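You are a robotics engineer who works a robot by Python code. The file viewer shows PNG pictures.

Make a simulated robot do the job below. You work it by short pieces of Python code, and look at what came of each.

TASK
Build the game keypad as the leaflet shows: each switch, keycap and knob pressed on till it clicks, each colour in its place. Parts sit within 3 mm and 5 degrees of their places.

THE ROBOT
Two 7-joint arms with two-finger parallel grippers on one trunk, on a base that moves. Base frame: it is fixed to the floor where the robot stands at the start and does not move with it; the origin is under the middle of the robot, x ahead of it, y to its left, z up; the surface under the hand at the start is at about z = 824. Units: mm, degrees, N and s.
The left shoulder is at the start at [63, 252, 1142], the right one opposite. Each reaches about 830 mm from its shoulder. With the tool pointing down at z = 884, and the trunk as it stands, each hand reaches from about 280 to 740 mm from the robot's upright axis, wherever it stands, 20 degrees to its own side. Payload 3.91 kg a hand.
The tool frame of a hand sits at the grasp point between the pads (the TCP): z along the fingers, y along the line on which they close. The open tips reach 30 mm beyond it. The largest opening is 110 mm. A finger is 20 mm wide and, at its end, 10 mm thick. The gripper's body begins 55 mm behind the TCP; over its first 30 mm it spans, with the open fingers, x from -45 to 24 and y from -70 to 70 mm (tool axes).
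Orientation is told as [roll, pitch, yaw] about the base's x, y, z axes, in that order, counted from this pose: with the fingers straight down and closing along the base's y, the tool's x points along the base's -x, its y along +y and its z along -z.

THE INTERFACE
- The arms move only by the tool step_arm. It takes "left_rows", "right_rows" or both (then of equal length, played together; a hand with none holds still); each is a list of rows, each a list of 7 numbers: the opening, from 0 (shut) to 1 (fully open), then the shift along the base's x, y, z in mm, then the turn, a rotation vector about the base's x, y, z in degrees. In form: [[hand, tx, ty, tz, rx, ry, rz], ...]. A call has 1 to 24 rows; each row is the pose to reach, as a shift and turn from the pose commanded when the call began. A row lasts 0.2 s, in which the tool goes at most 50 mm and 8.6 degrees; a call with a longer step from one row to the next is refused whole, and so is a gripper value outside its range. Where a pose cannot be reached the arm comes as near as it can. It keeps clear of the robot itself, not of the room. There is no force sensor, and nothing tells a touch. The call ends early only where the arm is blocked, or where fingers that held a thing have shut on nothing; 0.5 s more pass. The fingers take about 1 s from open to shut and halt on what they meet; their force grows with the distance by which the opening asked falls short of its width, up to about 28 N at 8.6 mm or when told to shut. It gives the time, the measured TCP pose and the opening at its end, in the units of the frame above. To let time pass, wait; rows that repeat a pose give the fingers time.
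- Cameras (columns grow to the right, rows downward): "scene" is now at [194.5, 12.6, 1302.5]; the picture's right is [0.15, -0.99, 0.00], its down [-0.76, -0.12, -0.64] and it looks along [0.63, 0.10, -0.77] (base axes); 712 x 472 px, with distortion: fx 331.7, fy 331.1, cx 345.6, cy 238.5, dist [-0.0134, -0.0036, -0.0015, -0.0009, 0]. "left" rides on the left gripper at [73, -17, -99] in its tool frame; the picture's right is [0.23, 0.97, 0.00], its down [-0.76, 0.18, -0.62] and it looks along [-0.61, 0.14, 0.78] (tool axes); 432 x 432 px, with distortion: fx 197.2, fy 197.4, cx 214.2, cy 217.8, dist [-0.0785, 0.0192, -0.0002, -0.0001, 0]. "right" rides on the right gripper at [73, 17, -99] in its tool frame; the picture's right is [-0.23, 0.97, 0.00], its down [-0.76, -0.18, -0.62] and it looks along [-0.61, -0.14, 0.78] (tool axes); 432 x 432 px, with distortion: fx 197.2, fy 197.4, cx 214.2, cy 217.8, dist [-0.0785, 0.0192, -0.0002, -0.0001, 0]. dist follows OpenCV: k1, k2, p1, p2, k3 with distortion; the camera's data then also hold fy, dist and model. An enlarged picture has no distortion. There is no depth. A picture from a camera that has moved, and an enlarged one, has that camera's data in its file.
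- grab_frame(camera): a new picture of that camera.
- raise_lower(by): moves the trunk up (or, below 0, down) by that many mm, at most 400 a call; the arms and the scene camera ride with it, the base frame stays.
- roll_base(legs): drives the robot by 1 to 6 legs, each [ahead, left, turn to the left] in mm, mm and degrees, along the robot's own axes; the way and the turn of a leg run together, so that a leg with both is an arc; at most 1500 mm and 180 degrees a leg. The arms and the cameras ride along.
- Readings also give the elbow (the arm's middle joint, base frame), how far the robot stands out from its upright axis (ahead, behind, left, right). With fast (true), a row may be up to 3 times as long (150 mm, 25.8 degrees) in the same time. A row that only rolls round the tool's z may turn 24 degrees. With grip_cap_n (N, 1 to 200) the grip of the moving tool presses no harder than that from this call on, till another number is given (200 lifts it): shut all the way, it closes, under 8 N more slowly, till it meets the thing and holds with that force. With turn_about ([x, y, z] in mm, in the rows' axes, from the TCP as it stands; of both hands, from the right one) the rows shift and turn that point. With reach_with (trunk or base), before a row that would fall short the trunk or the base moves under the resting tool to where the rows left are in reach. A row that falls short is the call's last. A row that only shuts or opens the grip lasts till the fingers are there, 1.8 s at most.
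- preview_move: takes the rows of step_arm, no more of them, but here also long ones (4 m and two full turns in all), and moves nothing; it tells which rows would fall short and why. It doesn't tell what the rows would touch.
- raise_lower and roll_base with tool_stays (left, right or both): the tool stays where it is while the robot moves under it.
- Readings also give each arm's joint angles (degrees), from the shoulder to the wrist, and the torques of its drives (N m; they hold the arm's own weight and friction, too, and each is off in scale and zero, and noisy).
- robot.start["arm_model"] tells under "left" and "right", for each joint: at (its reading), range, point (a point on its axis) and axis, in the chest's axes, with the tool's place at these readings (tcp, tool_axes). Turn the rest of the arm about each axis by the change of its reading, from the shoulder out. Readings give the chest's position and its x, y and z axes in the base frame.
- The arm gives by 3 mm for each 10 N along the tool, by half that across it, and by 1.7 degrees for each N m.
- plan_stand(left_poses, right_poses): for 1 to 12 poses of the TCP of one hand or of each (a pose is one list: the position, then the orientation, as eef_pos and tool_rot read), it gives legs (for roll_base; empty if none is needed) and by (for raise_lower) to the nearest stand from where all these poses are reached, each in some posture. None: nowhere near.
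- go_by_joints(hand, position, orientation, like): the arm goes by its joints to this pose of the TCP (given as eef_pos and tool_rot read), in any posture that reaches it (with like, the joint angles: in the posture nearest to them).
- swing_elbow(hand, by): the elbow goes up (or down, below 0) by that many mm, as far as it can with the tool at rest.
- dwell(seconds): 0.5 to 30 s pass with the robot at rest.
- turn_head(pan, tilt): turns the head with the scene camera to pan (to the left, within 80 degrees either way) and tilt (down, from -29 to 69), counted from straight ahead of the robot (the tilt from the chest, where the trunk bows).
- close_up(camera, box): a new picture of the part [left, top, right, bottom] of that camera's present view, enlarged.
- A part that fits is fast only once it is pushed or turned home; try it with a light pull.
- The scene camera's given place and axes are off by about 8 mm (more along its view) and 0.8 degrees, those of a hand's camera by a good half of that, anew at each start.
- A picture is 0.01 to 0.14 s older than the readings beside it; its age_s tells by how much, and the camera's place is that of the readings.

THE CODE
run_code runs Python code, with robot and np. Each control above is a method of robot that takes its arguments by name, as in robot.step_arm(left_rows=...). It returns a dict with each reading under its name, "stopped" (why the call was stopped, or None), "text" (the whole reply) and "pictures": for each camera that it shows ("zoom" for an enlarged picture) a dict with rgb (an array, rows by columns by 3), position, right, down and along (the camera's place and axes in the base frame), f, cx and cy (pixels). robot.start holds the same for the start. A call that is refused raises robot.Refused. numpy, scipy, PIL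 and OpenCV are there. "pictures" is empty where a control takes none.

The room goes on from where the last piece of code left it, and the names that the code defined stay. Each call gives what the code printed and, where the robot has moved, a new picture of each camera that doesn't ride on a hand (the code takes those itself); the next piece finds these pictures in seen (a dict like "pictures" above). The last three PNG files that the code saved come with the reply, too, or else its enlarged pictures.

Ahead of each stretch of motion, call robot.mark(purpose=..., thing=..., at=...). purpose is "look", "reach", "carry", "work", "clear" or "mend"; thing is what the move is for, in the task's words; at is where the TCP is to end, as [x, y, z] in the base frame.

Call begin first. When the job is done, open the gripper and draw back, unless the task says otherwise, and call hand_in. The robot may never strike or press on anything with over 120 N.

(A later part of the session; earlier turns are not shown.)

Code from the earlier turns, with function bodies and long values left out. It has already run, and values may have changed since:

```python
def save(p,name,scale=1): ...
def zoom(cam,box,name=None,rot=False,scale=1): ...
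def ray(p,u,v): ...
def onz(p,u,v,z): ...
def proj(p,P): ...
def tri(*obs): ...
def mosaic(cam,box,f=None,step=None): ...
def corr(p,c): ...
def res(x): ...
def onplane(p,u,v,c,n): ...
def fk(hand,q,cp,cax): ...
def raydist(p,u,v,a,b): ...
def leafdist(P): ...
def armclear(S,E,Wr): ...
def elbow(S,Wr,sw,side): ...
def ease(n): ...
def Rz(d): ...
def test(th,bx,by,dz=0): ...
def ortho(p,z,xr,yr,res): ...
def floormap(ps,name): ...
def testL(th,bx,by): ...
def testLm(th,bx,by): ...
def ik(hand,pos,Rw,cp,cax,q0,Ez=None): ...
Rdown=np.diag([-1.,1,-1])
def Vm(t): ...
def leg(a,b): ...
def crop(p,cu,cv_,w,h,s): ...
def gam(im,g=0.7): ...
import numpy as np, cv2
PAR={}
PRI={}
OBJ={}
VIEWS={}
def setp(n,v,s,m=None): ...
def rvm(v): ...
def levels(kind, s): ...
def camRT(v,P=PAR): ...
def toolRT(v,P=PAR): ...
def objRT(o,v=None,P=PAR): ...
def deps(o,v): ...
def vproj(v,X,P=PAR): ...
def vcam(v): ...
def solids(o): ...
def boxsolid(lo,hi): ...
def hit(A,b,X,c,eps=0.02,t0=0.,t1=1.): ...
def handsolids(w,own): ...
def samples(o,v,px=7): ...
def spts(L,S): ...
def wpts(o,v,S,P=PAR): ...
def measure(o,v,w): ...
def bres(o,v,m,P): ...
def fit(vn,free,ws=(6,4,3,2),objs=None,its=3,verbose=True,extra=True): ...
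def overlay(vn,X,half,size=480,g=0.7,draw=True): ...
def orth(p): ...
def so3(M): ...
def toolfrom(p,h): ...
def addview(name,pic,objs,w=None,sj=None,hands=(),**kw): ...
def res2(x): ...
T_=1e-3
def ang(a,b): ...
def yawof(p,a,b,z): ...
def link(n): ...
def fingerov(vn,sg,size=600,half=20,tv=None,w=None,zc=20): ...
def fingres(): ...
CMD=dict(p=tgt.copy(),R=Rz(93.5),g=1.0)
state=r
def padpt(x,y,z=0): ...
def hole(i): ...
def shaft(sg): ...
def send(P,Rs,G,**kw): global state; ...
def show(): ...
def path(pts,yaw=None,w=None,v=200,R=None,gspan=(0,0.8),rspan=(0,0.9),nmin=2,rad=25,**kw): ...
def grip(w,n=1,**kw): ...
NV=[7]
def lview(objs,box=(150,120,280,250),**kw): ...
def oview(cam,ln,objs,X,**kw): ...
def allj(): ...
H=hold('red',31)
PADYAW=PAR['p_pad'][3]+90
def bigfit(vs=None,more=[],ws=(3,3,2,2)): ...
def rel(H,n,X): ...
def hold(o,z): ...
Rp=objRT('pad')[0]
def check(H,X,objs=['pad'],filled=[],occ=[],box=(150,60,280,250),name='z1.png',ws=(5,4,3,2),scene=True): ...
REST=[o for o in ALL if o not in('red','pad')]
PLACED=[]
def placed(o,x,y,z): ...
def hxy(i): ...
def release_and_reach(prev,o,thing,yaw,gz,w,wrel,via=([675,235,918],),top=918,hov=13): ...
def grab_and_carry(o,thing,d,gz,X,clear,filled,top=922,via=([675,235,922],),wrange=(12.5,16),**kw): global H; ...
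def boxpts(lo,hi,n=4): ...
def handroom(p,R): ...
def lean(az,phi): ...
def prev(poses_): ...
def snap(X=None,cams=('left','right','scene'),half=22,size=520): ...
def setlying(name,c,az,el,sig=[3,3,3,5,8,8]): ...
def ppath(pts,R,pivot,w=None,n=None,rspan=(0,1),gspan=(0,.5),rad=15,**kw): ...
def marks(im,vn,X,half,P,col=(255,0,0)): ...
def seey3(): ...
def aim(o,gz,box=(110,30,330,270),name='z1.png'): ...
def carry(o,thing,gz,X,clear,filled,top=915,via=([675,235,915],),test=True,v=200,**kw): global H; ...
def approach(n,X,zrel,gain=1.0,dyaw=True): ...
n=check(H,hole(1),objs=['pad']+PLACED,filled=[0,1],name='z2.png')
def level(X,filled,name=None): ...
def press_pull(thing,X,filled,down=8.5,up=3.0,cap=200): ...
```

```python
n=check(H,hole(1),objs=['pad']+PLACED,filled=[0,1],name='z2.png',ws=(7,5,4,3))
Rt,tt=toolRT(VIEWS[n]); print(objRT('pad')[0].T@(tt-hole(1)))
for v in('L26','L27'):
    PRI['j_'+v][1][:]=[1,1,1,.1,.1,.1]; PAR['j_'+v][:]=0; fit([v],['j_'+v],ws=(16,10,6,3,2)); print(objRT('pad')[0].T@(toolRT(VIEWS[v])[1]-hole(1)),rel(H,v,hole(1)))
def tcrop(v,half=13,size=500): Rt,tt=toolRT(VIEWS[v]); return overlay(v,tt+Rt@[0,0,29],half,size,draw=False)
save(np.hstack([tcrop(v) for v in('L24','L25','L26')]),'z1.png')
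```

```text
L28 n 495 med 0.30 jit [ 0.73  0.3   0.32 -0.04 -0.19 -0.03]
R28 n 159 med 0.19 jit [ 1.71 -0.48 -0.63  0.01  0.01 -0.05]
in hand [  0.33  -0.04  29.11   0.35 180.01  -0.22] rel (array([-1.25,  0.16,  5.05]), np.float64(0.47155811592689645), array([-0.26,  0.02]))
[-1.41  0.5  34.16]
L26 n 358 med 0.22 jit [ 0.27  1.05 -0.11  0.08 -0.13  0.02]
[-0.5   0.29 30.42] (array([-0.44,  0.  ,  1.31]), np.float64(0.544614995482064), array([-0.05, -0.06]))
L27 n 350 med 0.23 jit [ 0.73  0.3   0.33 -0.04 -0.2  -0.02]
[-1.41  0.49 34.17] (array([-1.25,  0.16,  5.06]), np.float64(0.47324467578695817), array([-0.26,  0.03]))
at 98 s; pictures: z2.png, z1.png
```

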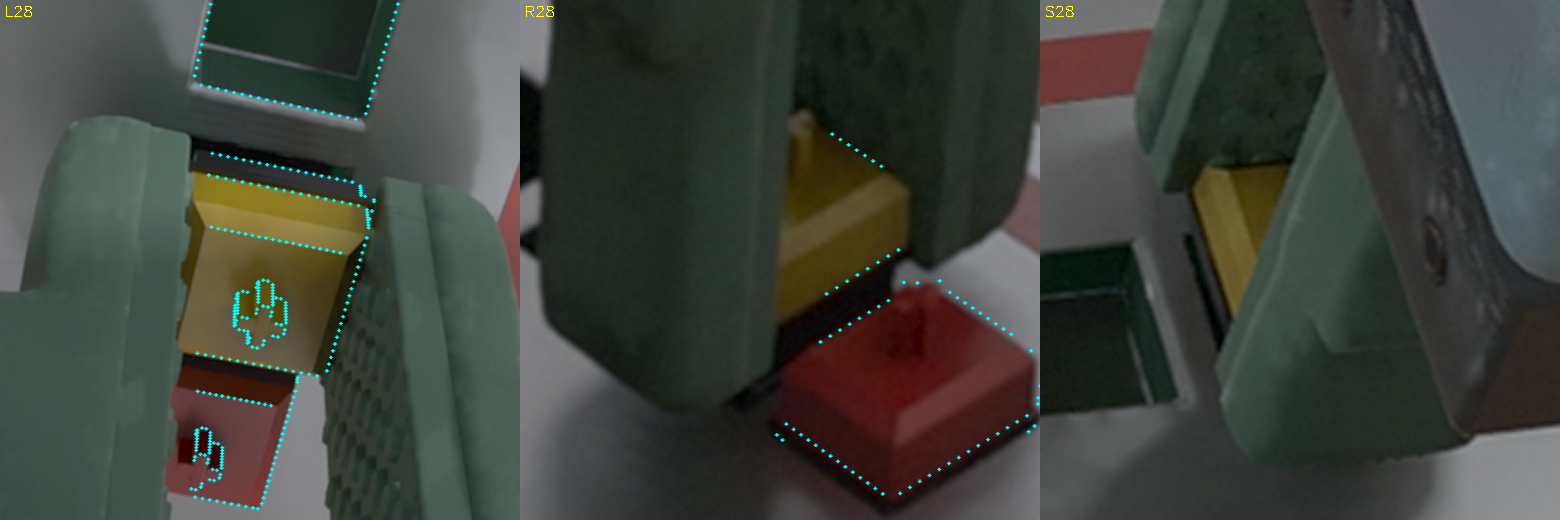

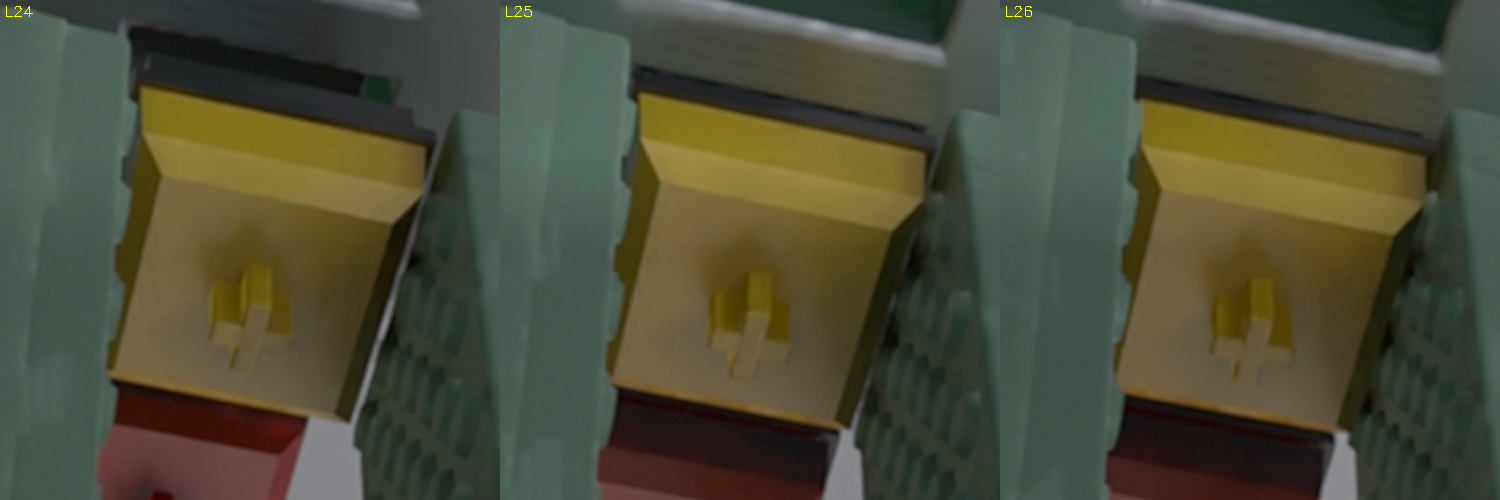

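```python
robot.mark(purpose='mend',thing='yellow switch',at=(hole(1)+[0,0,32]).tolist())
p=CMD['p']+Rp@[0.9,-0.1,0]
path([p-[0,0,3.0]],nmin=3); grip(21)
path([p-[0,0,1.1]],nmin=1); grip(0,grip_cap_n=200)
PAR['p_'+H][:3]=[0.3,0,31.7]; PRI['p_'+H][0][2]=31.7
def level(X,filled):
    n=lview([H,'pad']+PLACED,box=(150,60,280,250),filled=filled); fit([n],['j_'+n],objs=['pad']+PLACED,ws=(20,12,7,4,3),verbose=False)
    PRI['j_'+n][1][:]=[3,3,3,.4,.4,.4]; fit([n],['j_'+n],objs=['pad']+PLACED,ws=(3,2),verbose=False)
    Rt,tt=toolRT(VIEWS[n]); Rp=objRT('pad')[0]
    OBJ['tmp']=dict(kind=OBJ[H]['kind'],par='pad'); e=Rp.T@(X-objRT('pad')[1]); z=(Rp.T@(objRT(H,VIEWS[n])[1]-objRT('pad')[1]))
    setp('p_tmp',[z[0],e[1],z[2],0,0,0],[1,T_,3,.5 if OBJ[H]['kind']!='knob' else T_,T_,T_]); VIEWS[n]['objs'][0]='tmp'; fit([n],['p_tmp'],objs=['tmp'],ws=(9,7,5,3,2),verbose=False)
    print(n,'tool over seat',Rp.T@(tt-X),'part height if centred %.2f'%PAR['p_tmp'][2],'view tilt',PAR['j_'+n][3:5])
    c=objRT('tmp')[1]; im=np.hstack([overlay(n,c,22,440),snap(c,('right','scene'),22,440)]); VIEWS[n]['objs'].pop(0)
    return im
save(level(hole(1),[0,1]),'z0.png')
press_pull('yellow switch',hole(1),[0,1],down=9.5,up=2.2)
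```

```text
t 98.9 cmd [659.57 360.2  874.38] eef [660.9, 360.8, 875.6] [-0.2, -0.1, 106.5] w 14.6 tau [16.5, -2.78, 8.24, 1.95, 0.22, -0.04, 0.14] elbow [697.7, 54.8, 1040.9] leaflet gap 70
t 99.4 cmd [659.57 360.2  874.38] eef [660.3, 360.0, 874.2] [-0.2, -0.1, 106.5] w 20.6 tau [17.19, -2.2, 8.96, 1.31, 0.05, -0.1, 0.04] elbow [702.3, 54.8, 1035.7] leaflet gap 71
t 100.0 cmd [659.57 360.2  876.28] eef [660.7, 360.6, 876.6] [-0.2, -0.1, 106.5] w 20.6 tau [17.87, -1.82, 9.03, 1.65, 0.13, -0.14, 0.04] elbow [701.8, 55.3, 1038.2] leaflet gap 71
t 100.6 cmd [659.57 360.2  876.28] eef [659.8, 361.0, 877.1] [-0.1, -0.1, 106.5] w 13.5 tau [16.95, -2.68, 8.37, 2.07, 0.32, 0.02, 0.1] elbow [701.4, 57.9, 1043.4] leaflet gap 70
L29 tool over seat [ 0.19 -0.03 33.47] part height if centred 1.65 view tilt [ 0.07 -0.21]
t 101.6 cmd [659.57 360.2  866.78] eef [660.5, 360.7, 875.7] [0.0, -0.2, 106.3] w 13.5 tau [10.28, -1.6, 3.0, -0.28, 0.03, 0.65, 0.05] elbow [705.0, 52.6, 1041.1] leaflet gap 70
L30 tool over seat [-0.09 -0.08 32.16] part height if centred 0.43 view tilt [ 0.01 -0.08]
t 102.7 cmd [659.57 360.2  878.48] eef [661.1, 361.2, 876.2] [-0.2, 0.1, 106.2] w 13.5 tau [19.73, -2.28, 11.17, 2.41, 0.24, -0.01, 0.1] elbow [703.3, 56.8, 1039.0] leaflet gap 69
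L31 tool over seat [-0.48  0.28 32.23] part height if centred 0.57 view tilt [-0.11 -0.7 ]
at 103 s; pictures: scene, z0.png, z1.png
```

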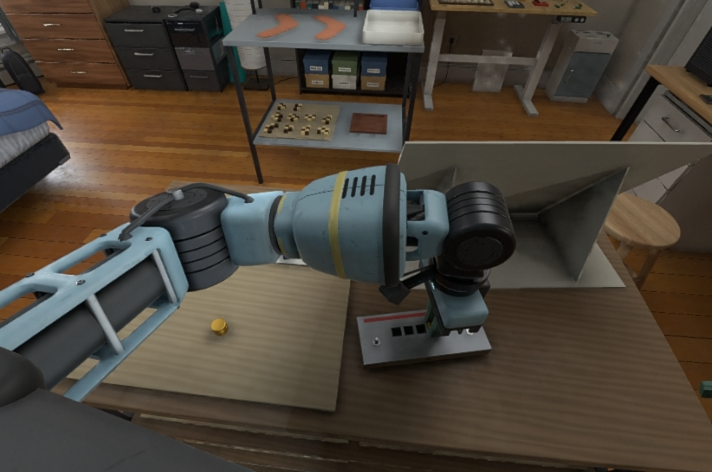

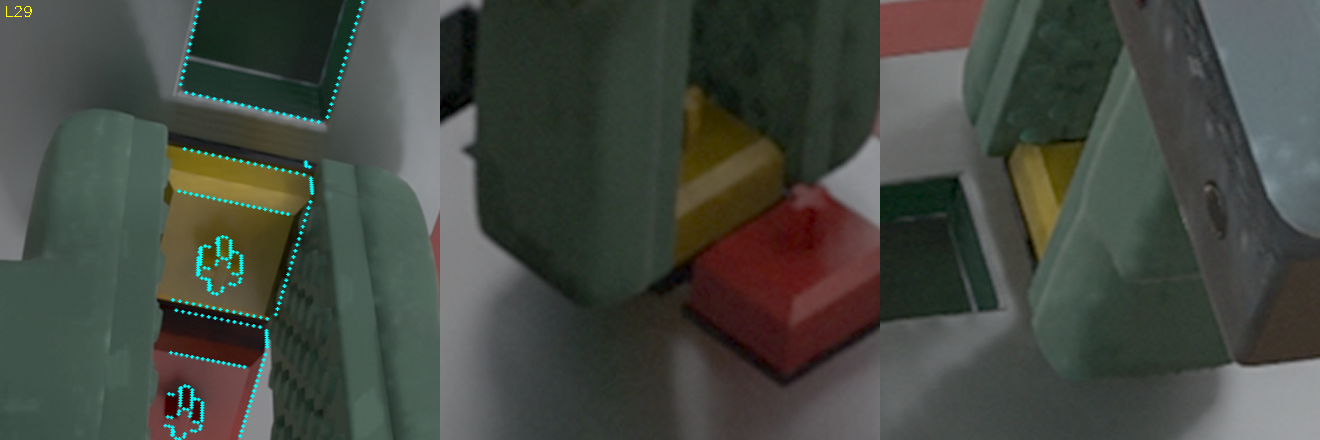

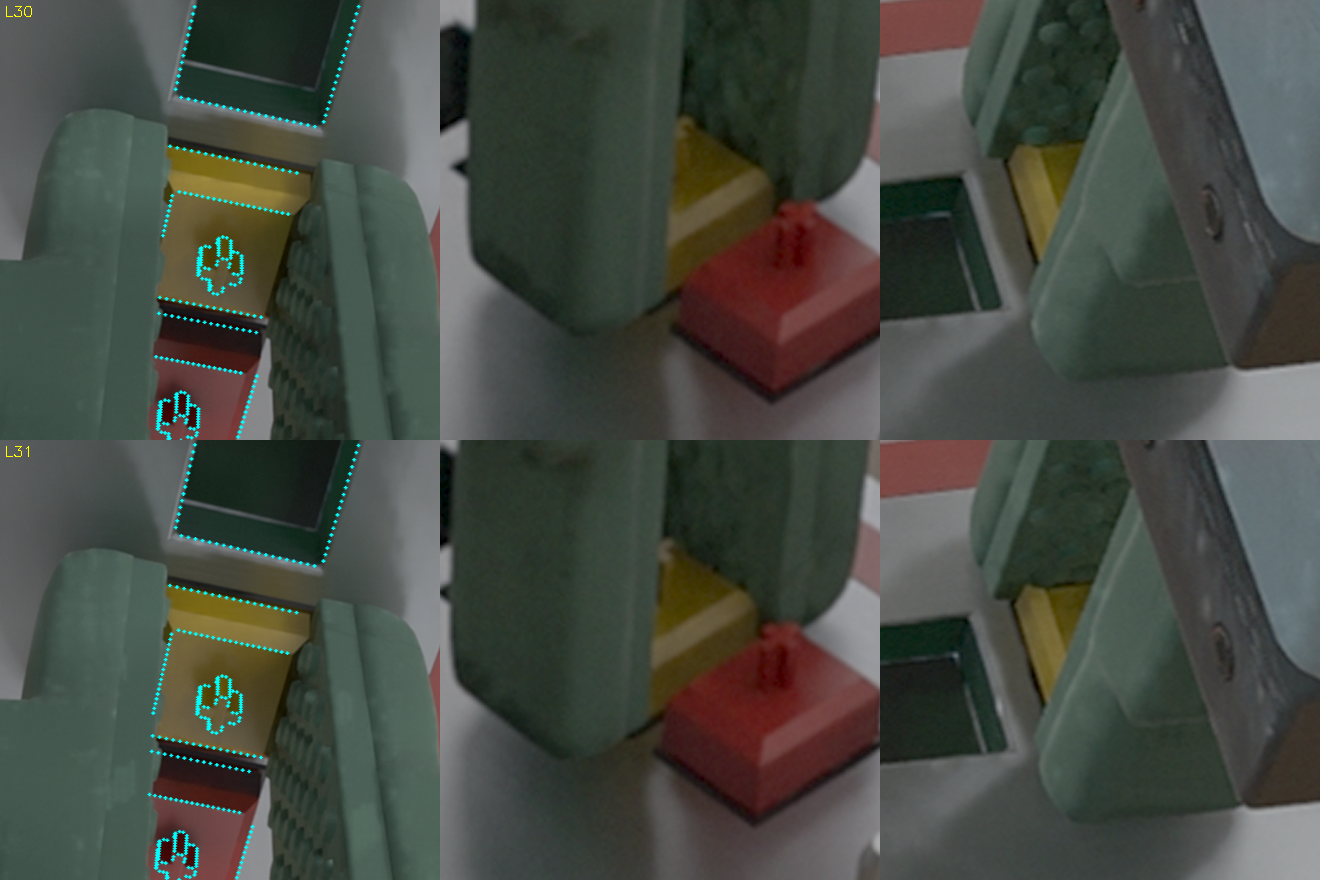

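```python
placed('yellow',*hxy(1),0.5)
BIAS=np.array([0.1,0.7,-0.2])
def settle_to(o,gz):
    """last approach, aimed with the arm's usual resting offset"""
    v=VIEWS['L%d'%(NV[0]-1)]; Rt,tt=toolRT(v); b=0.25*(tt-CMD['p'])+0.75*BIAS
    path([objRT(o)[1]-Rt@[0,0,gz]-b],nmin=4)
    return aim(o,gz,box=(150,30,280,250))
def refresh_pad():
    n='P%d'%NV[0]; NV[0]+=1; keep=PAR['p_pad'].copy(); fl=list(range(min(5,len(PLACED))))
    Rt=CMD['R']@Rdown; hs=[(Rt,CMD['p'],state['left_width']+3,False)]
    addview(n+'r',mosaic('right',[185,0,330,120]),['pad']+PLACED+REST,110,sj=[2,2,1.5,.1,.1,.1],hands=hs,filled=fl); PAR['j_'+n+'r']=PAR['j_R9'].copy()
    addview(n+'s',mosaic('scene',[170,235,500,375]),['pad']+PLACED+REST,110,sj=[2,2,1.5,.1,.1,.1],hands=hs,filled=fl)
    vs=[n+'r',n+'s']; js=['j_'+v for v in vs]
    fit(vs,js,objs=REST,ws=(8,5,3),verbose=False); fit(vs,['p_pad'],ws=(8,5,3),verbose=False); fit(vs,js+['p_pad'],ws=(3,2))
    print('keypad moved',PAR['p_pad']-keep); PAR['p_pad'][2]=keep[2]
    global PADYAW,Rp; PADYAW=PAR['p_pad'][3]+90; Rp=objRT('pad')[0]; return vs
d=release_and_reach('yellow switch','blue','blue switch',109.1,30.3,28,26)
vs=refresh_pad()
assert np.linalg.norm(d[:2])<3
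d=settle_to('blue',30.3)
```

```text
t 103.5 cmd [659.57 360.2  875.98] eef [659.3, 360.9, 875.6] [-0.1, -0.3, 106.2] w 26.1 tau [16.82, -1.94, 8.58, 1.87, 0.05, -0.06, 0.12] elbow [703.3, 56.8, 1039.0] leaflet gap 68
t 106.4 cmd [556.19  98.09 886.46] eef [555.8, 98.9, 887.8] [0.0, 0.0, 108.9] w 26.1 tau [16.74, 2.08, 8.94, 1.11, -0.01, 0.07, 0.14] elbow [745.8, -145.3, 1073.8] leaflet gap 137
L32 n 627 med 0.23 jit [-0.34 -0.34  0.32 -0.04 -0.04  0.  ]
to go [ -1.    -0.21 -13.69] tool rot [ -0.19   0.07 108.93] part yaw 19.04616384491453 bias [0.99 0.92 0.49]
P33r n 432 med 0.30 jit [ 1.38  0.53  0.93  0.01  0.16 -0.15]
P33s n 703 med 0.29 jit [-0.13 -0.54  0.71  0.05 -0.05 -0.03]
keypad moved [ 0.81  0.52  0.29 -0.17  0.    0.  ]
Traceback (most recent call last):
  File "code72", line 20, in <module>
    d=settle_to('blue',30.3)
  File "code72", line 5, in settle_to
    v=VIEWS['L%d'%(NV[0]-1)]; Rt,tt=toolRT(v); b=0.25*(tt-CMD['p'])+0.75*BIAS
      ~~~~~^^^^^^^^^^^^^^^^^
KeyError: 'L33'
at 106 s; pictures: scene, z1.png
```

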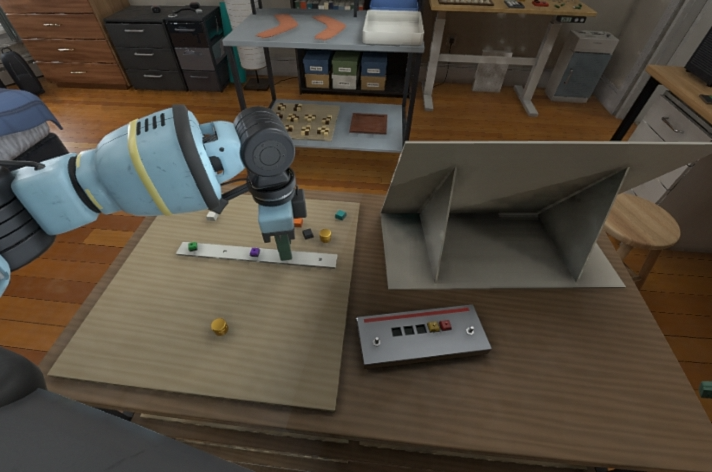

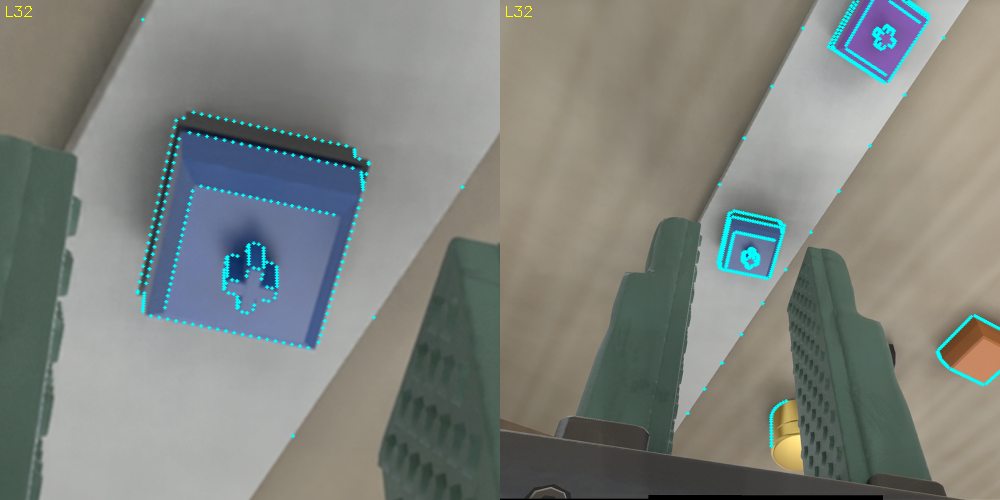

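```python
def lastL(): return [k for k,v in VIEWS.items() if v['cam']=='left'][-1]
def settle_to(o,gz):
    Rt,tt=toolRT(VIEWS[lastL()]); b=0.25*(tt-CMD['p'])+0.75*BIAS
    path([objRT(o)[1]-Rt@[0,0,gz]-b],nmin=4)
    return aim(o,gz,box=(150,30,280,250))
d=settle_to('blue',30.3)
if -0.35<d[2]<0.4 and np.linalg.norm(d[:2])<1:
    grip(0,grip_cap_n=7); save(snap(None,('left','scene')),'z2.png')
```

```text
t 107.6 cmd [555.86  98.04 873.29] eef [555.5, 98.3, 873.6] [0.0, 0.0, 109.0] w 26.1 tau [16.31, 1.36, 9.08, 0.74, 0.0, -0.08, 0.03] elbow [744.2, -145.0, 1065.8] leaflet gap 137
L34 n 548 med 0.27 jit [-0.78 -0.91 -0.58 -0.02 -0.08  0.06]
to go [ 0.26  0.15 -0.06] tool rot [ -0.12   0.03 108.97] part yaw 19.04616384491453 bias [0.1  0.6  0.04]
t 108.8 cmd [555.86  98.04 873.29] eef [555.5, 98.3, 873.5] [0.0, 0.0, 109.0] w 15.2 tau [16.98, 1.86, 9.24, 0.67, 0.04, -0.05, 0.14] elbow [744.2, -145.0, 1065.8] leaflet gap 138
at 109 s; pictures: scene, z1.png, z2.png
```

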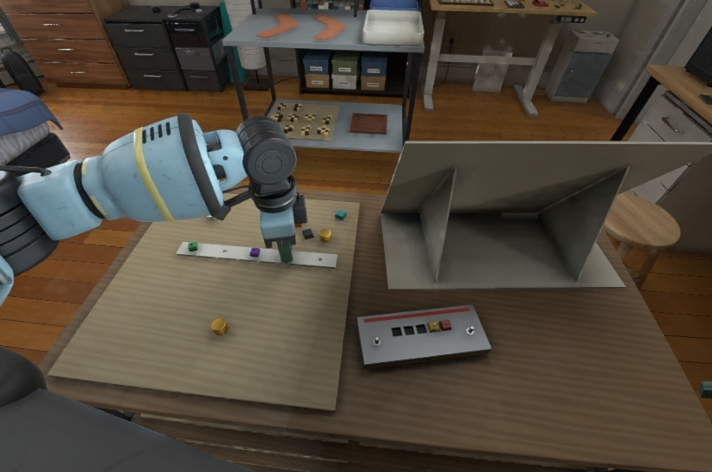

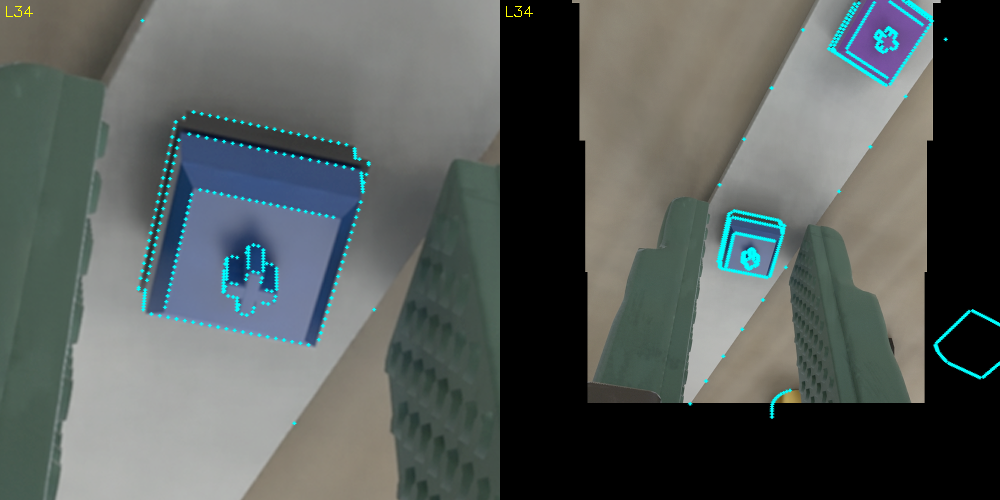

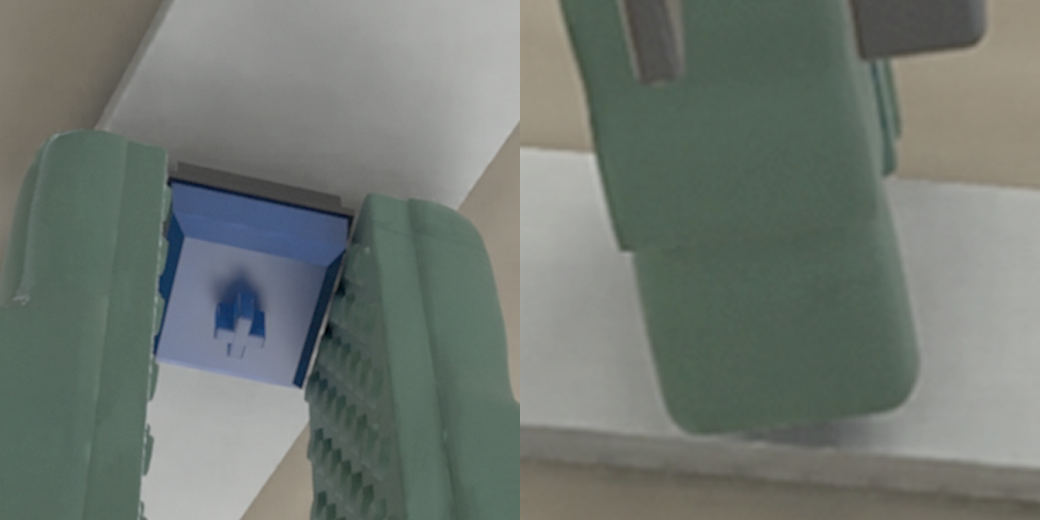

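```python
PB=np.array([0.2,0.7,-0.1])
n=carry('blue','blue switch',30.4,hole(2),11,[0,1])
print('bias',toolRT(VIEWS[n])[1]-CMD['p'])
```

```text
t 109.5 cmd [555.86  98.04 876.29] eef [555.4, 99.6, 875.3] [0.0, 0.0, 109.0] w 15.2 tau [16.93, 1.61, 9.36, 1.11, 0.11, -0.18, 0.11] elbow [747.1, -145.1, 1068.0] leaflet gap 137
t 112.5 cmd [665.92 342.36 885.13] eef [666.8, 343.1, 885.1] [-0.1, 0.0, 106.2] w 15.2 tau [16.7, -0.86, 8.89, 1.73, 0.0, 0.05, 0.11] elbow [699.2, 37.2, 1054.0] leaflet gap 74
L35 n 593 med 0.35 jit [ 0.77 -1.19  0.13  0.02 -0.08  0.04]
R35 n 184 med 0.27 jit [ 0.74  0.1   0.41 -0.03  0.09 -0.09]
in hand [ -0.08  -0.18  30.25  -0.33 180.03   0.21] rel (array([ 1.81, -0.01, 10.7 ]), np.float64(-0.2599883637831084), array([-0.14,  0.11]))
bias [ 1.71  1.11 -0.54]
at 112 s; pictures: scene, z1.png
```

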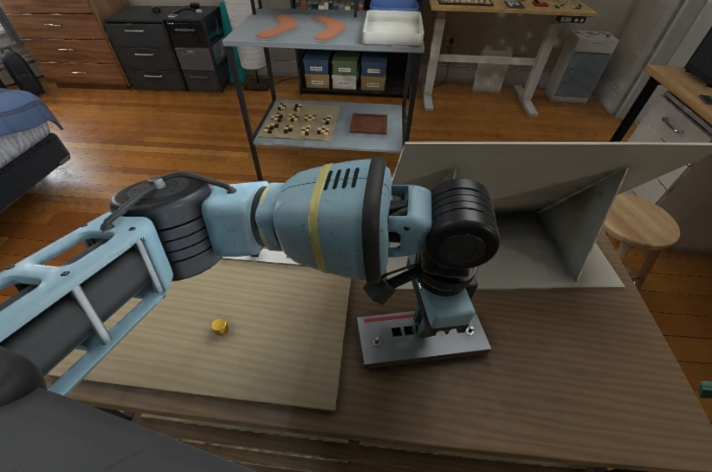

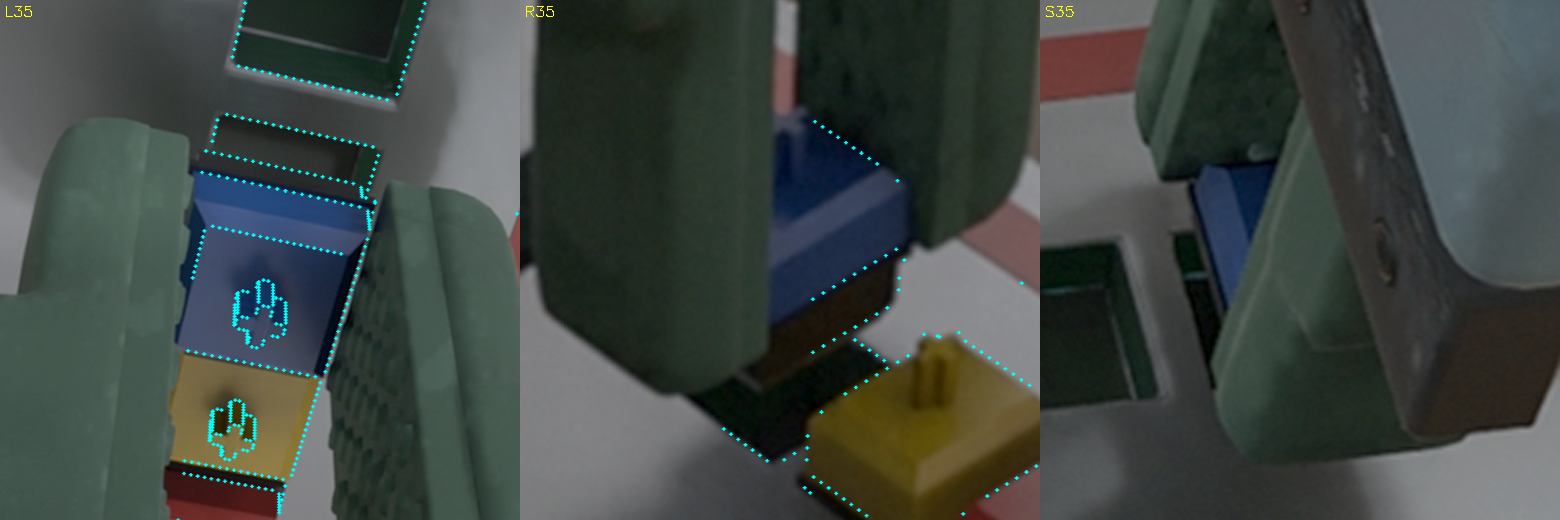

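```python
SB=np.array([0.3,0.65,-0.1])
def lower_in(n,X,zrel,k=0.25,rows=5):
    e,yw,_=rel(H,n,X); b=toolRT(VIEWS[n])[1]-CMD['p']; p=CMD['p']
    d=objRT('pad')[0]@np.array([-e[0],-e[1],zrel-e[2]])+(1-k)*(b-SB); print('shift',d)
    path([p+[d[0],d[1],-1.2],p+d],nmin=rows,rad=0.6)
lower_in(n,hole(2),2.8)
im=level(hole(2),[0,1,2]); save(im,'z0.png')
if abs(PAR['p_tmp'][2]-2.8)<1:
    grip(0,grip_cap_n=200)
    press_pull('blue switch',hole(2),[0,1,2],down=10.5,up=0.6)
```

```text
shift [-0.68 -0.15 -8.24]
t 113.7 cmd [665.24 342.21 876.89] eef [666.0, 343.6, 877.0] [-0.2, 0.0, 106.3] w 15.2 tau [16.6, -1.34, 8.18, 1.35, 0.17, 0.01, 0.1] elbow [698.9, 35.3, 1045.3] leaflet gap 74
L36 tool over seat [ 0.21  0.14 33.17] part height if centred 3.98 view tilt [ 0.01 -0.07]
at 114 s; pictures: scene, z0.png
```

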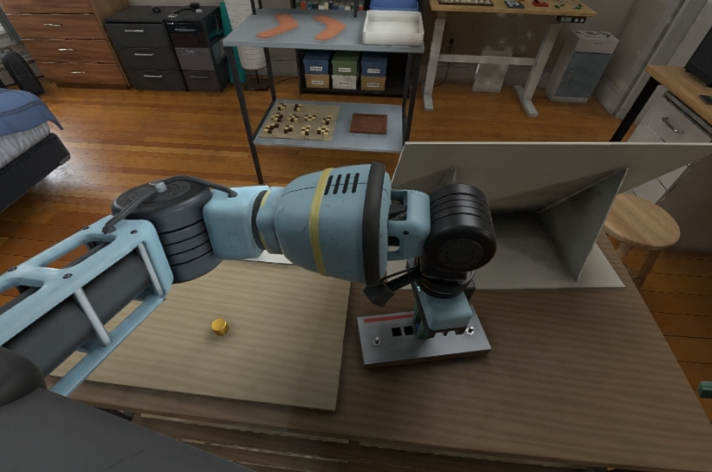

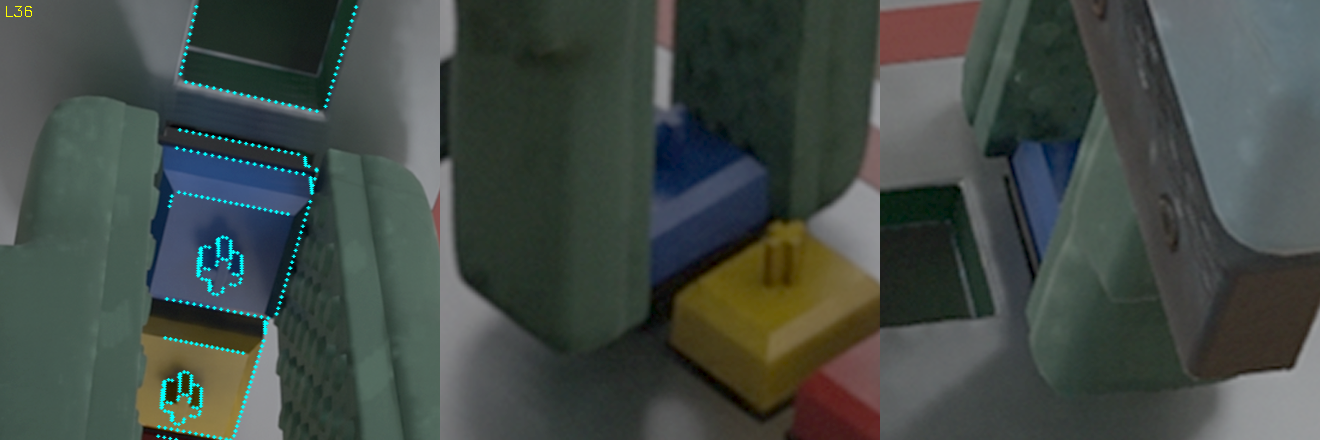

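```python
n=check(H,hole(2),objs=['pad']+PLACED,filled=[0,1,2],name='z2.png',ws=(4,3,2))
save(np.hstack([tcrop(v) for v in('L35','L36')]),'z1.png')
```

```text
L37 n 527 med 0.31 jit [ 0.75  0.23 -0.08  0.02 -0.04  0.07]
R37 n 168 med 0.27 jit [ 0.79  0.1   0.32 -0.02  0.1  -0.09]
in hand [ -0.    -0.01  29.45   0.3  180.01  -0.2 ] rel (array([0.29, 0.14, 3.71]), np.float64(0.6641110178261158), array([-0.11,  0.01]))
at 114 s; pictures: z2.png, z1.png
```

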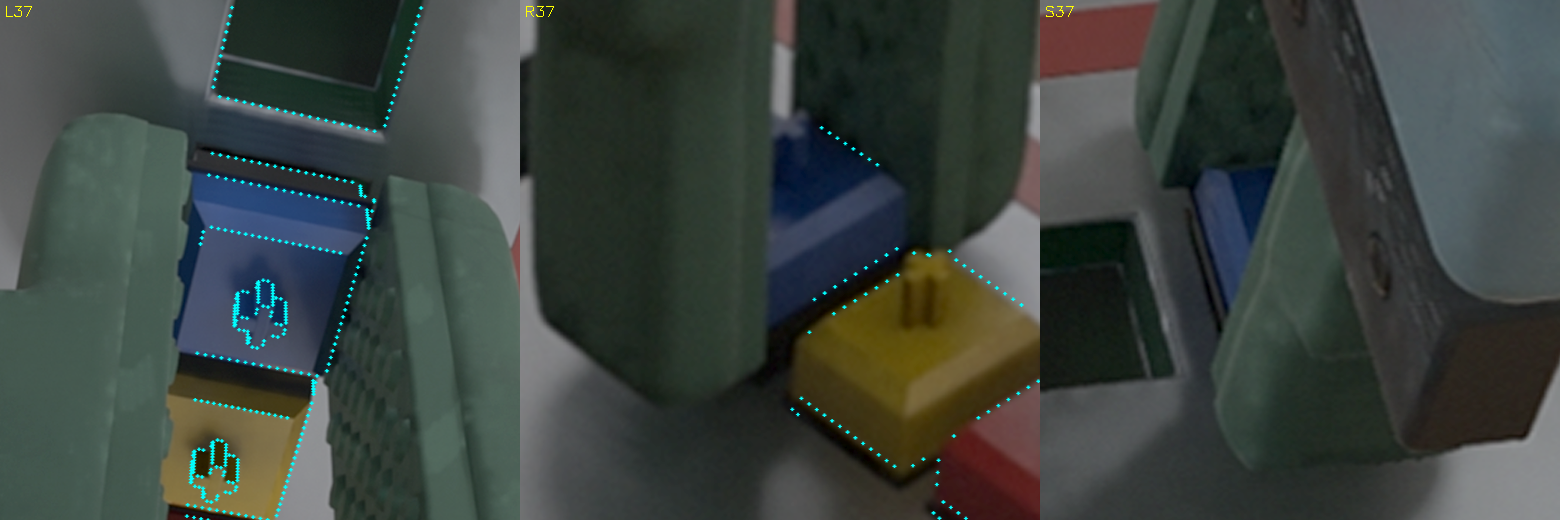

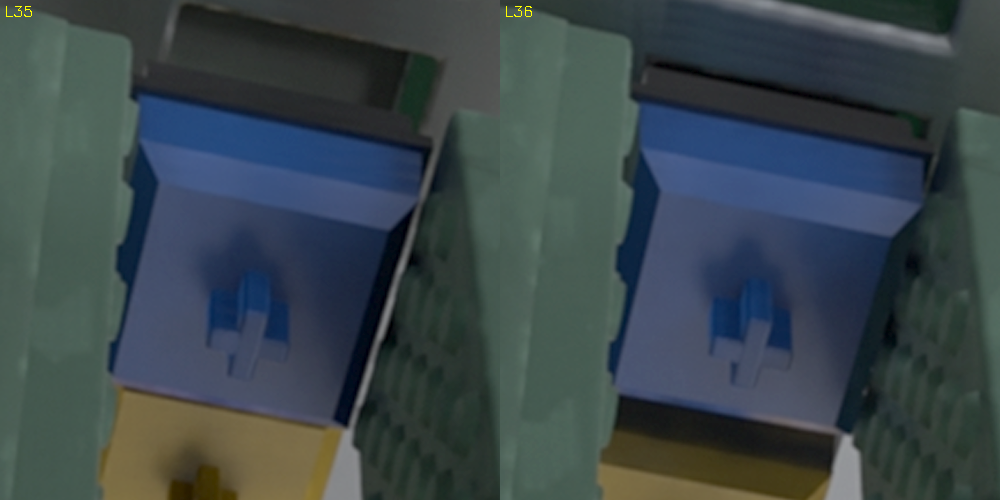

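```python
def settle_regrip(X,filled,shift=(0,0,0)):
    send([CMD['p']+shift],[CMD['R']],[20/110]); show()
    PAR['p_'+H][2]=31.4; im=level(X,filled); save(im,'z0.png')
    gz=(objRT('pad')[0].T@(toolRT(VIEWS[lastL()])[1]-X))[2]-PAR['p_tmp'][2]; print('gz',gz); return gz
gz=settle_regrip(hole(2),[0,1,2],Rp@[-0.3,-0.1,0.2])
if 31.2<gz<32.4:
    grip(0,grip_cap_n=200); press_pull('blue switch',hole(2),[0,1,2],down=9.5,up=1.8)
```

```text
t 114.3 cmd [664.98 342.03 877.09] eef [666.1, 343.6, 876.8] [-0.1, -0.1, 105.9] w 20.3 tau [17.7, -1.31, 9.11, 1.84, 0.03, -0.02, 0.1] elbow [698.9, 35.3, 1045.3] leaflet gap 74
L38 tool over seat [ 0.28  0.11 32.91] part height if centred 1.86 view tilt [-0.08  0.05]
gz 31.053423963695796
at 114 s; pictures: scene, z0.png
```

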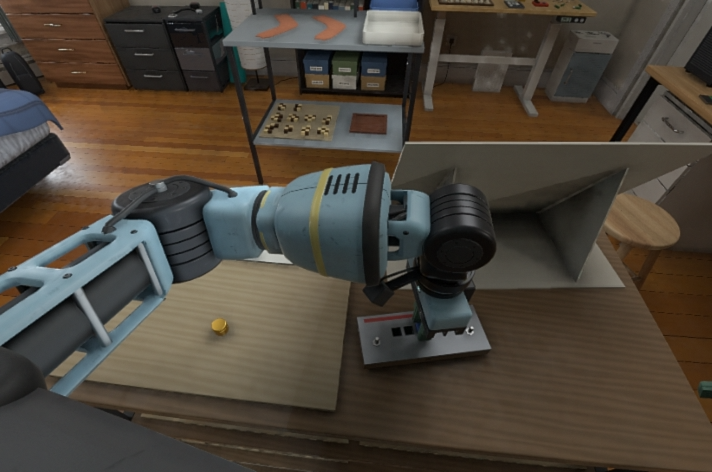

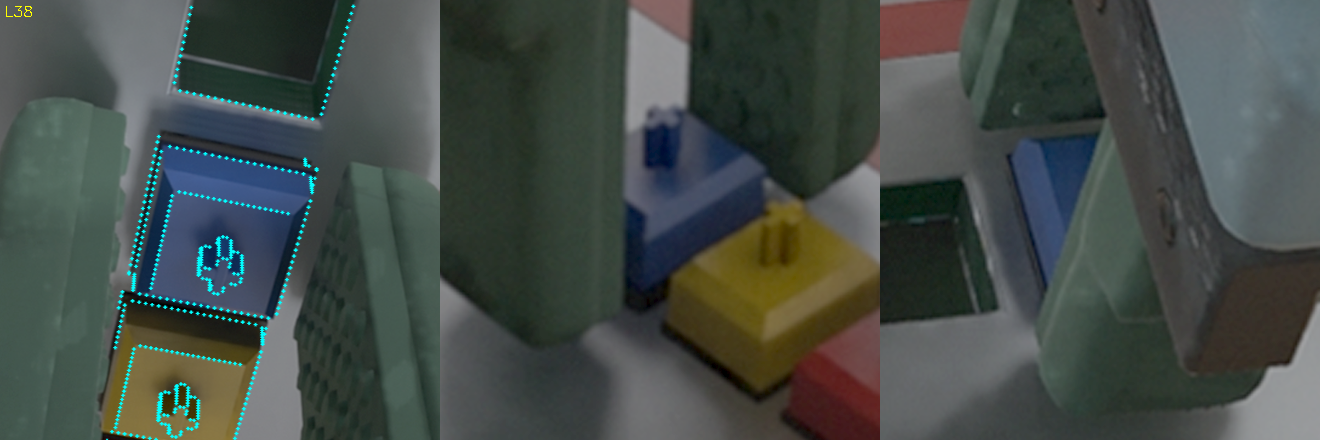

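```python
send([CMD['p']+[0,0,0.5]]*2,[CMD['R']]*2,[CMD['g'],0],grip_cap_n=200); show()
press_pull('blue switch',hole(2),[0,1,2],down=10,up=1.5)
```

```text
t 115.0 cmd [664.98 342.03 877.59] eef [665.0, 343.5, 877.1] [0.0, 0.0, 105.8] w 13.5 tau [17.34, -1.38, 9.21, 1.0, -0.16, -0.09, 0.07] elbow [698.4, 34.9, 1045.2] leaflet gap 74
t 116.0 cmd [664.98 342.03 867.59] eef [665.3, 341.9, 875.4] [0.0, -0.1, 105.8] w 13.5 tau [10.18, -1.38, 2.06, -0.63, -0.18, 0.68, 0.09] elbow [699.6, 35.1, 1044.7] leaflet gap 74
L39 tool over seat [-0.1  -0.06 32.56] part height if centred 0.47 view tilt [0.02 0.01]
t 117.1 cmd [664.98 342.03 879.09] eef [665.9, 339.9, 875.7] [0.0, 0.0, 106.0] w 13.5 tau [19.91, -1.87, 11.22, 1.64, 0.15, -0.25, 0.15] elbow [697.4, 34.1, 1051.2] leaflet gap 73
L40 tool over seat [-0.16  0.05 32.56] part height if centred 0.59 view tilt [ 0.02 -0.02]
at 117 s; pictures: scene, z1.png
```

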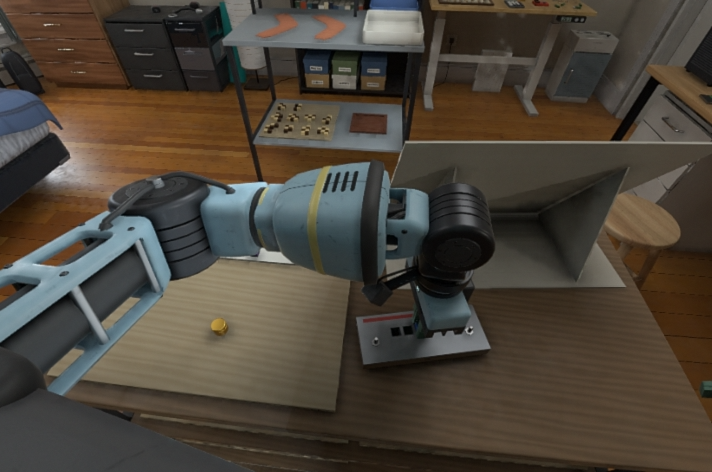

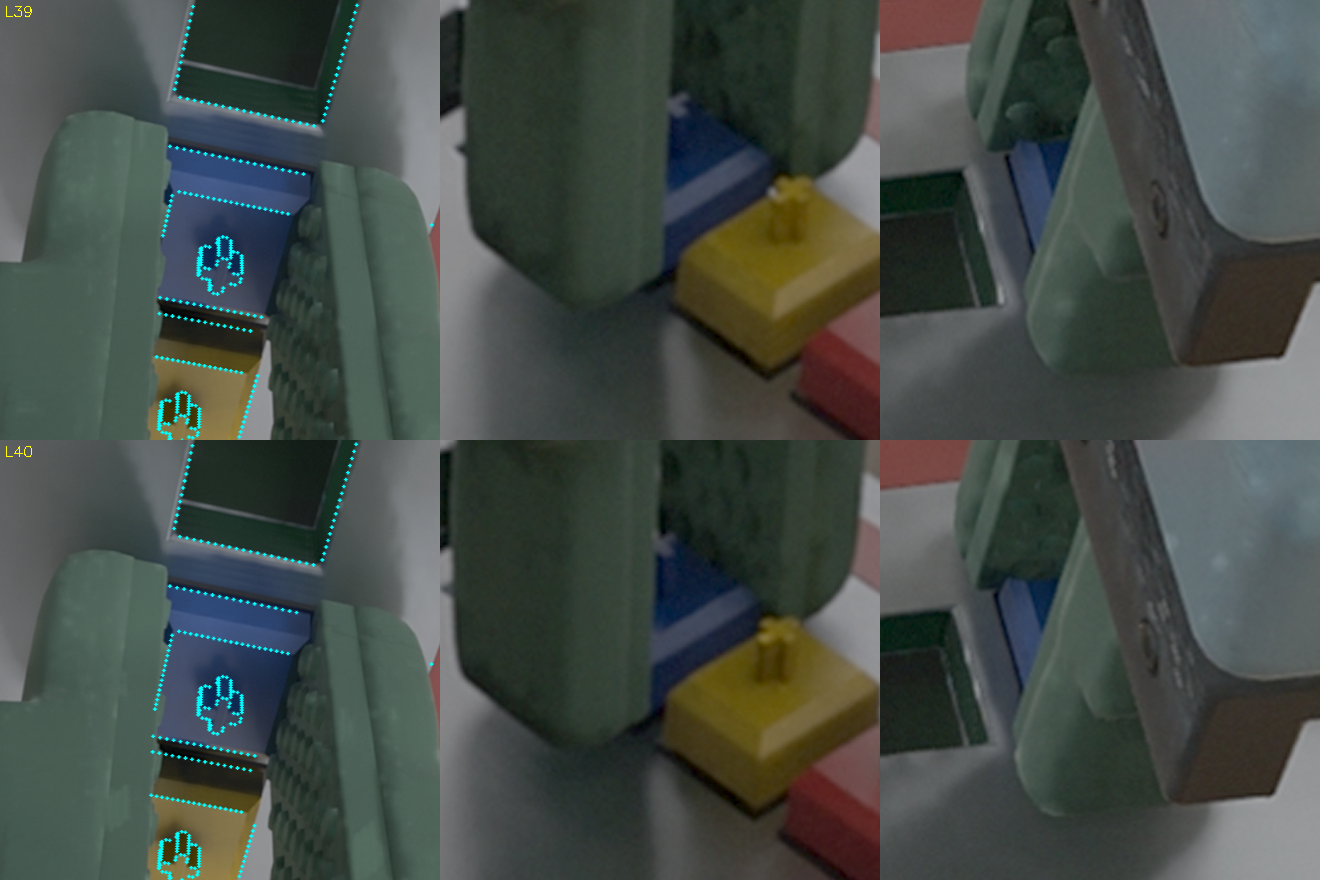

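```python
placed('blue',*hxy(2),0.5)
d=release_and_reach('blue switch','green','green switch',118.1,30.0,26,26,via=([672,235,912],),top=912)
vs=refresh_pad()
assert np.linalg.norm(d[:2])<3
d=settle_to('green',30.0)
if -0.5<d[2]<0.9 and np.linalg.norm(d[:2])<1:
    grip(0,grip_cap_n=7); save(snap(None,('left','scene')),'z2.png')
```

```text
t 117.8 cmd [664.98 342.03 876.59] eef [664.0, 341.4, 877.4] [0.0, -0.2, 105.8] w 26.1 tau [16.99, -1.95, 8.66, 1.13, 0.12, -0.06, 0.1] elbow [695.1, 35.7, 1049.3] leaflet gap 73
t 121.5 cmd [566.3  -81.77 886.16] eef [568.4, -82.5, 886.2] [-0.1, -0.2, 117.9] w 26.1 tau [13.32, 4.95, 9.21, 0.63, -0.02, 0.03, 0.15] elbow [831.9, -241.5, 1088.7] leaflet gap 319
L41 n 328 med 0.24 jit [-0.84 -0.03  1.1  -0.01 -0.06  0.02]
to go [ -1.94   0.82 -13.27] tool rot [ -0.17  -0.1  117.96] part yaw 28.009962792772104 bias [ 1.98 -0.2   0.07]
P42r n 407 med 0.26 jit [ 0.78  0.83  1.01  0.07  0.15 -0.09]
P42s n 668 med 0.29 jit [-0.01  0.05  0.43  0.04 -0.01  0.02]
keypad moved [-0.46 -1.02  0.25  0.15  0.    0.  ]
t 122.7 cmd [565.78 -81.63 873.1 ] eef [566.9, -82.2, 872.4] [-0.1, -0.2, 117.9] w 26.1 tau [14.02, 5.09, 9.2, 0.47, 0.18, -0.12, 0.12] elbow [830.4, -239.1, 1093.4] leaflet gap 318
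L43 n 258 med 0.24 jit [ 0.27  0.46  0.55  0.04 -0.04 -0.01]
to go [0.21 0.62 0.46] tool rot [ -0.06  -0.06 117.95] part yaw 28.009962792772104 bias [ 0.4  -0.11 -0.59]
t 123.9 cmd [565.78 -81.63 873.1 ] eef [567.0, -82.1, 872.7] [-0.1, -0.2, 118.0] w 15.4 tau [13.45, 4.57, 9.35, 0.22, 0.09, -0.04, 0.07] elbow [830.4, -239.1, 1093.4] leaflet gap 319
at 124 s; pictures: scene, z1.png, z2.png
```

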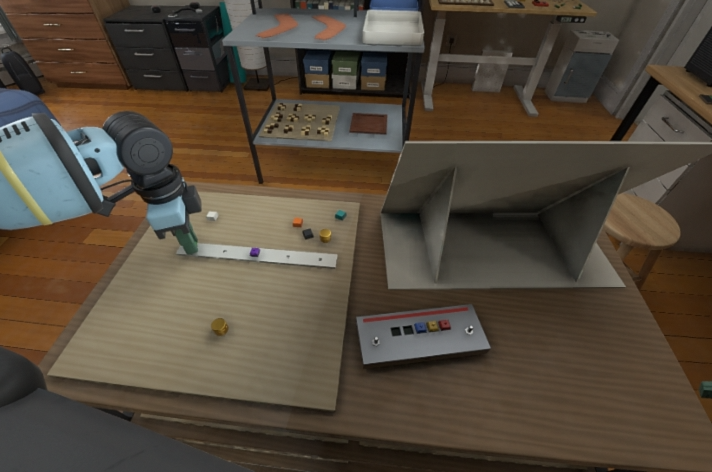

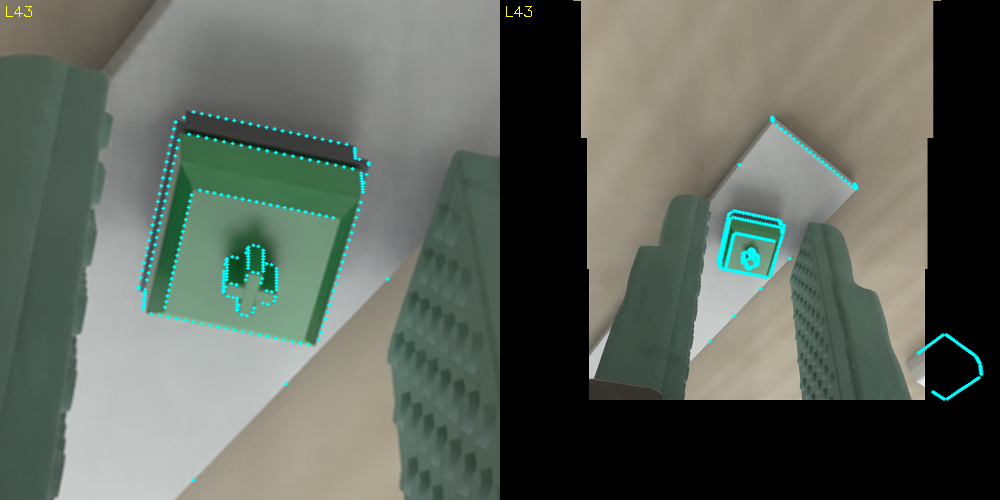

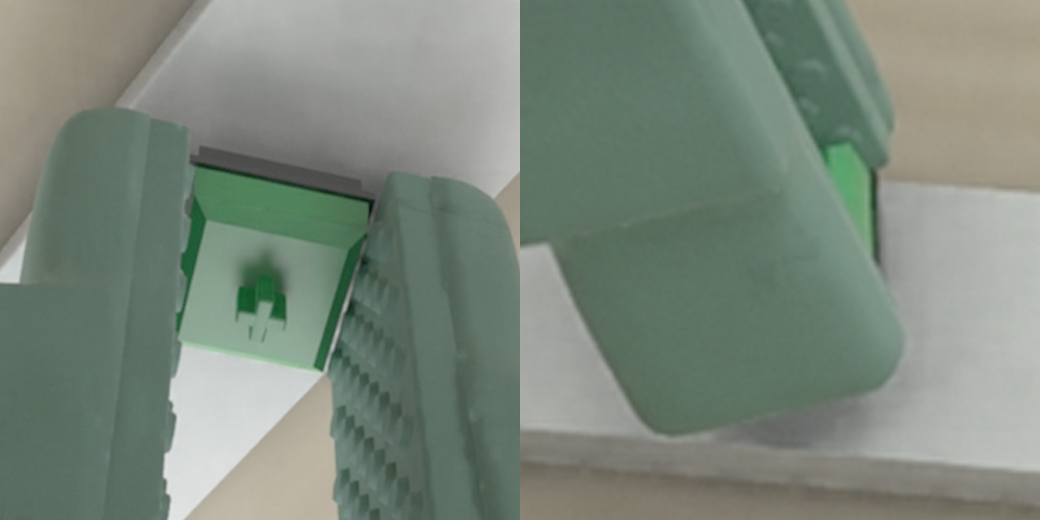

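```python
def carry(o,thing,gz,X,clear,filled,top=912,via=([675,235,912],),v=210,x0=0,**kw):
    global H
    robot.mark(purpose='carry',thing=thing,at=(X+[0,0,gz]).tolist())
    if o in REST: REST.remove(o)
    H=hold(o,gz); PAR['p_'+H][0]=x0; PRI['p_'+H][0][0]=x0
    p=CMD['p']; t=X+[0,0,clear]-Rz(PADYAW)@Rdown@[x0,0,gz]-PB
    path([[p[0],p[1],top],*via,[t[0],t[1],top],t],yaw=PADYAW,rspan=(0.2,0.85),rad=60,v=v)
    n=check(H,X,objs=['pad']+PLACED,filled=filled,ws=(7,5,4,3),**kw); print('bias',toolRT(VIEWS[n])[1]-CMD['p']); return n
n=carry('green','green switch',29.6,hole(3),11,[0,1,2],x0=-0.4)
```

```text
t 127.8 cmd [670.94 322.66 884.33] eef [670.7, 322.9, 884.2] [-0.2, -0.2, 106.3] w 15.4 tau [16.75, -0.6, 9.27, 1.59, 0.04, 0.06, 0.07] elbow [699.0, 14.0, 1054.7] leaflet gap 79
L44 n 545 med 0.36 jit [ 0.33  0.48  0.08 -0.09 -0.01  0.06]
R44 n 196 med 0.42 jit [ 1.46  0.59  1.42  0.07 -0.    0.01]
in hand [ -0.6   -0.04  30.17   0.2  179.98  -0.12] rel (array([ 0.6 ,  0.08, 10.98]), np.float64(0.33254264165672964), array([-0.35,  0.  ]))
bias [0.58 0.69 0.45]
at 128 s; pictures: scene, z1.png
```

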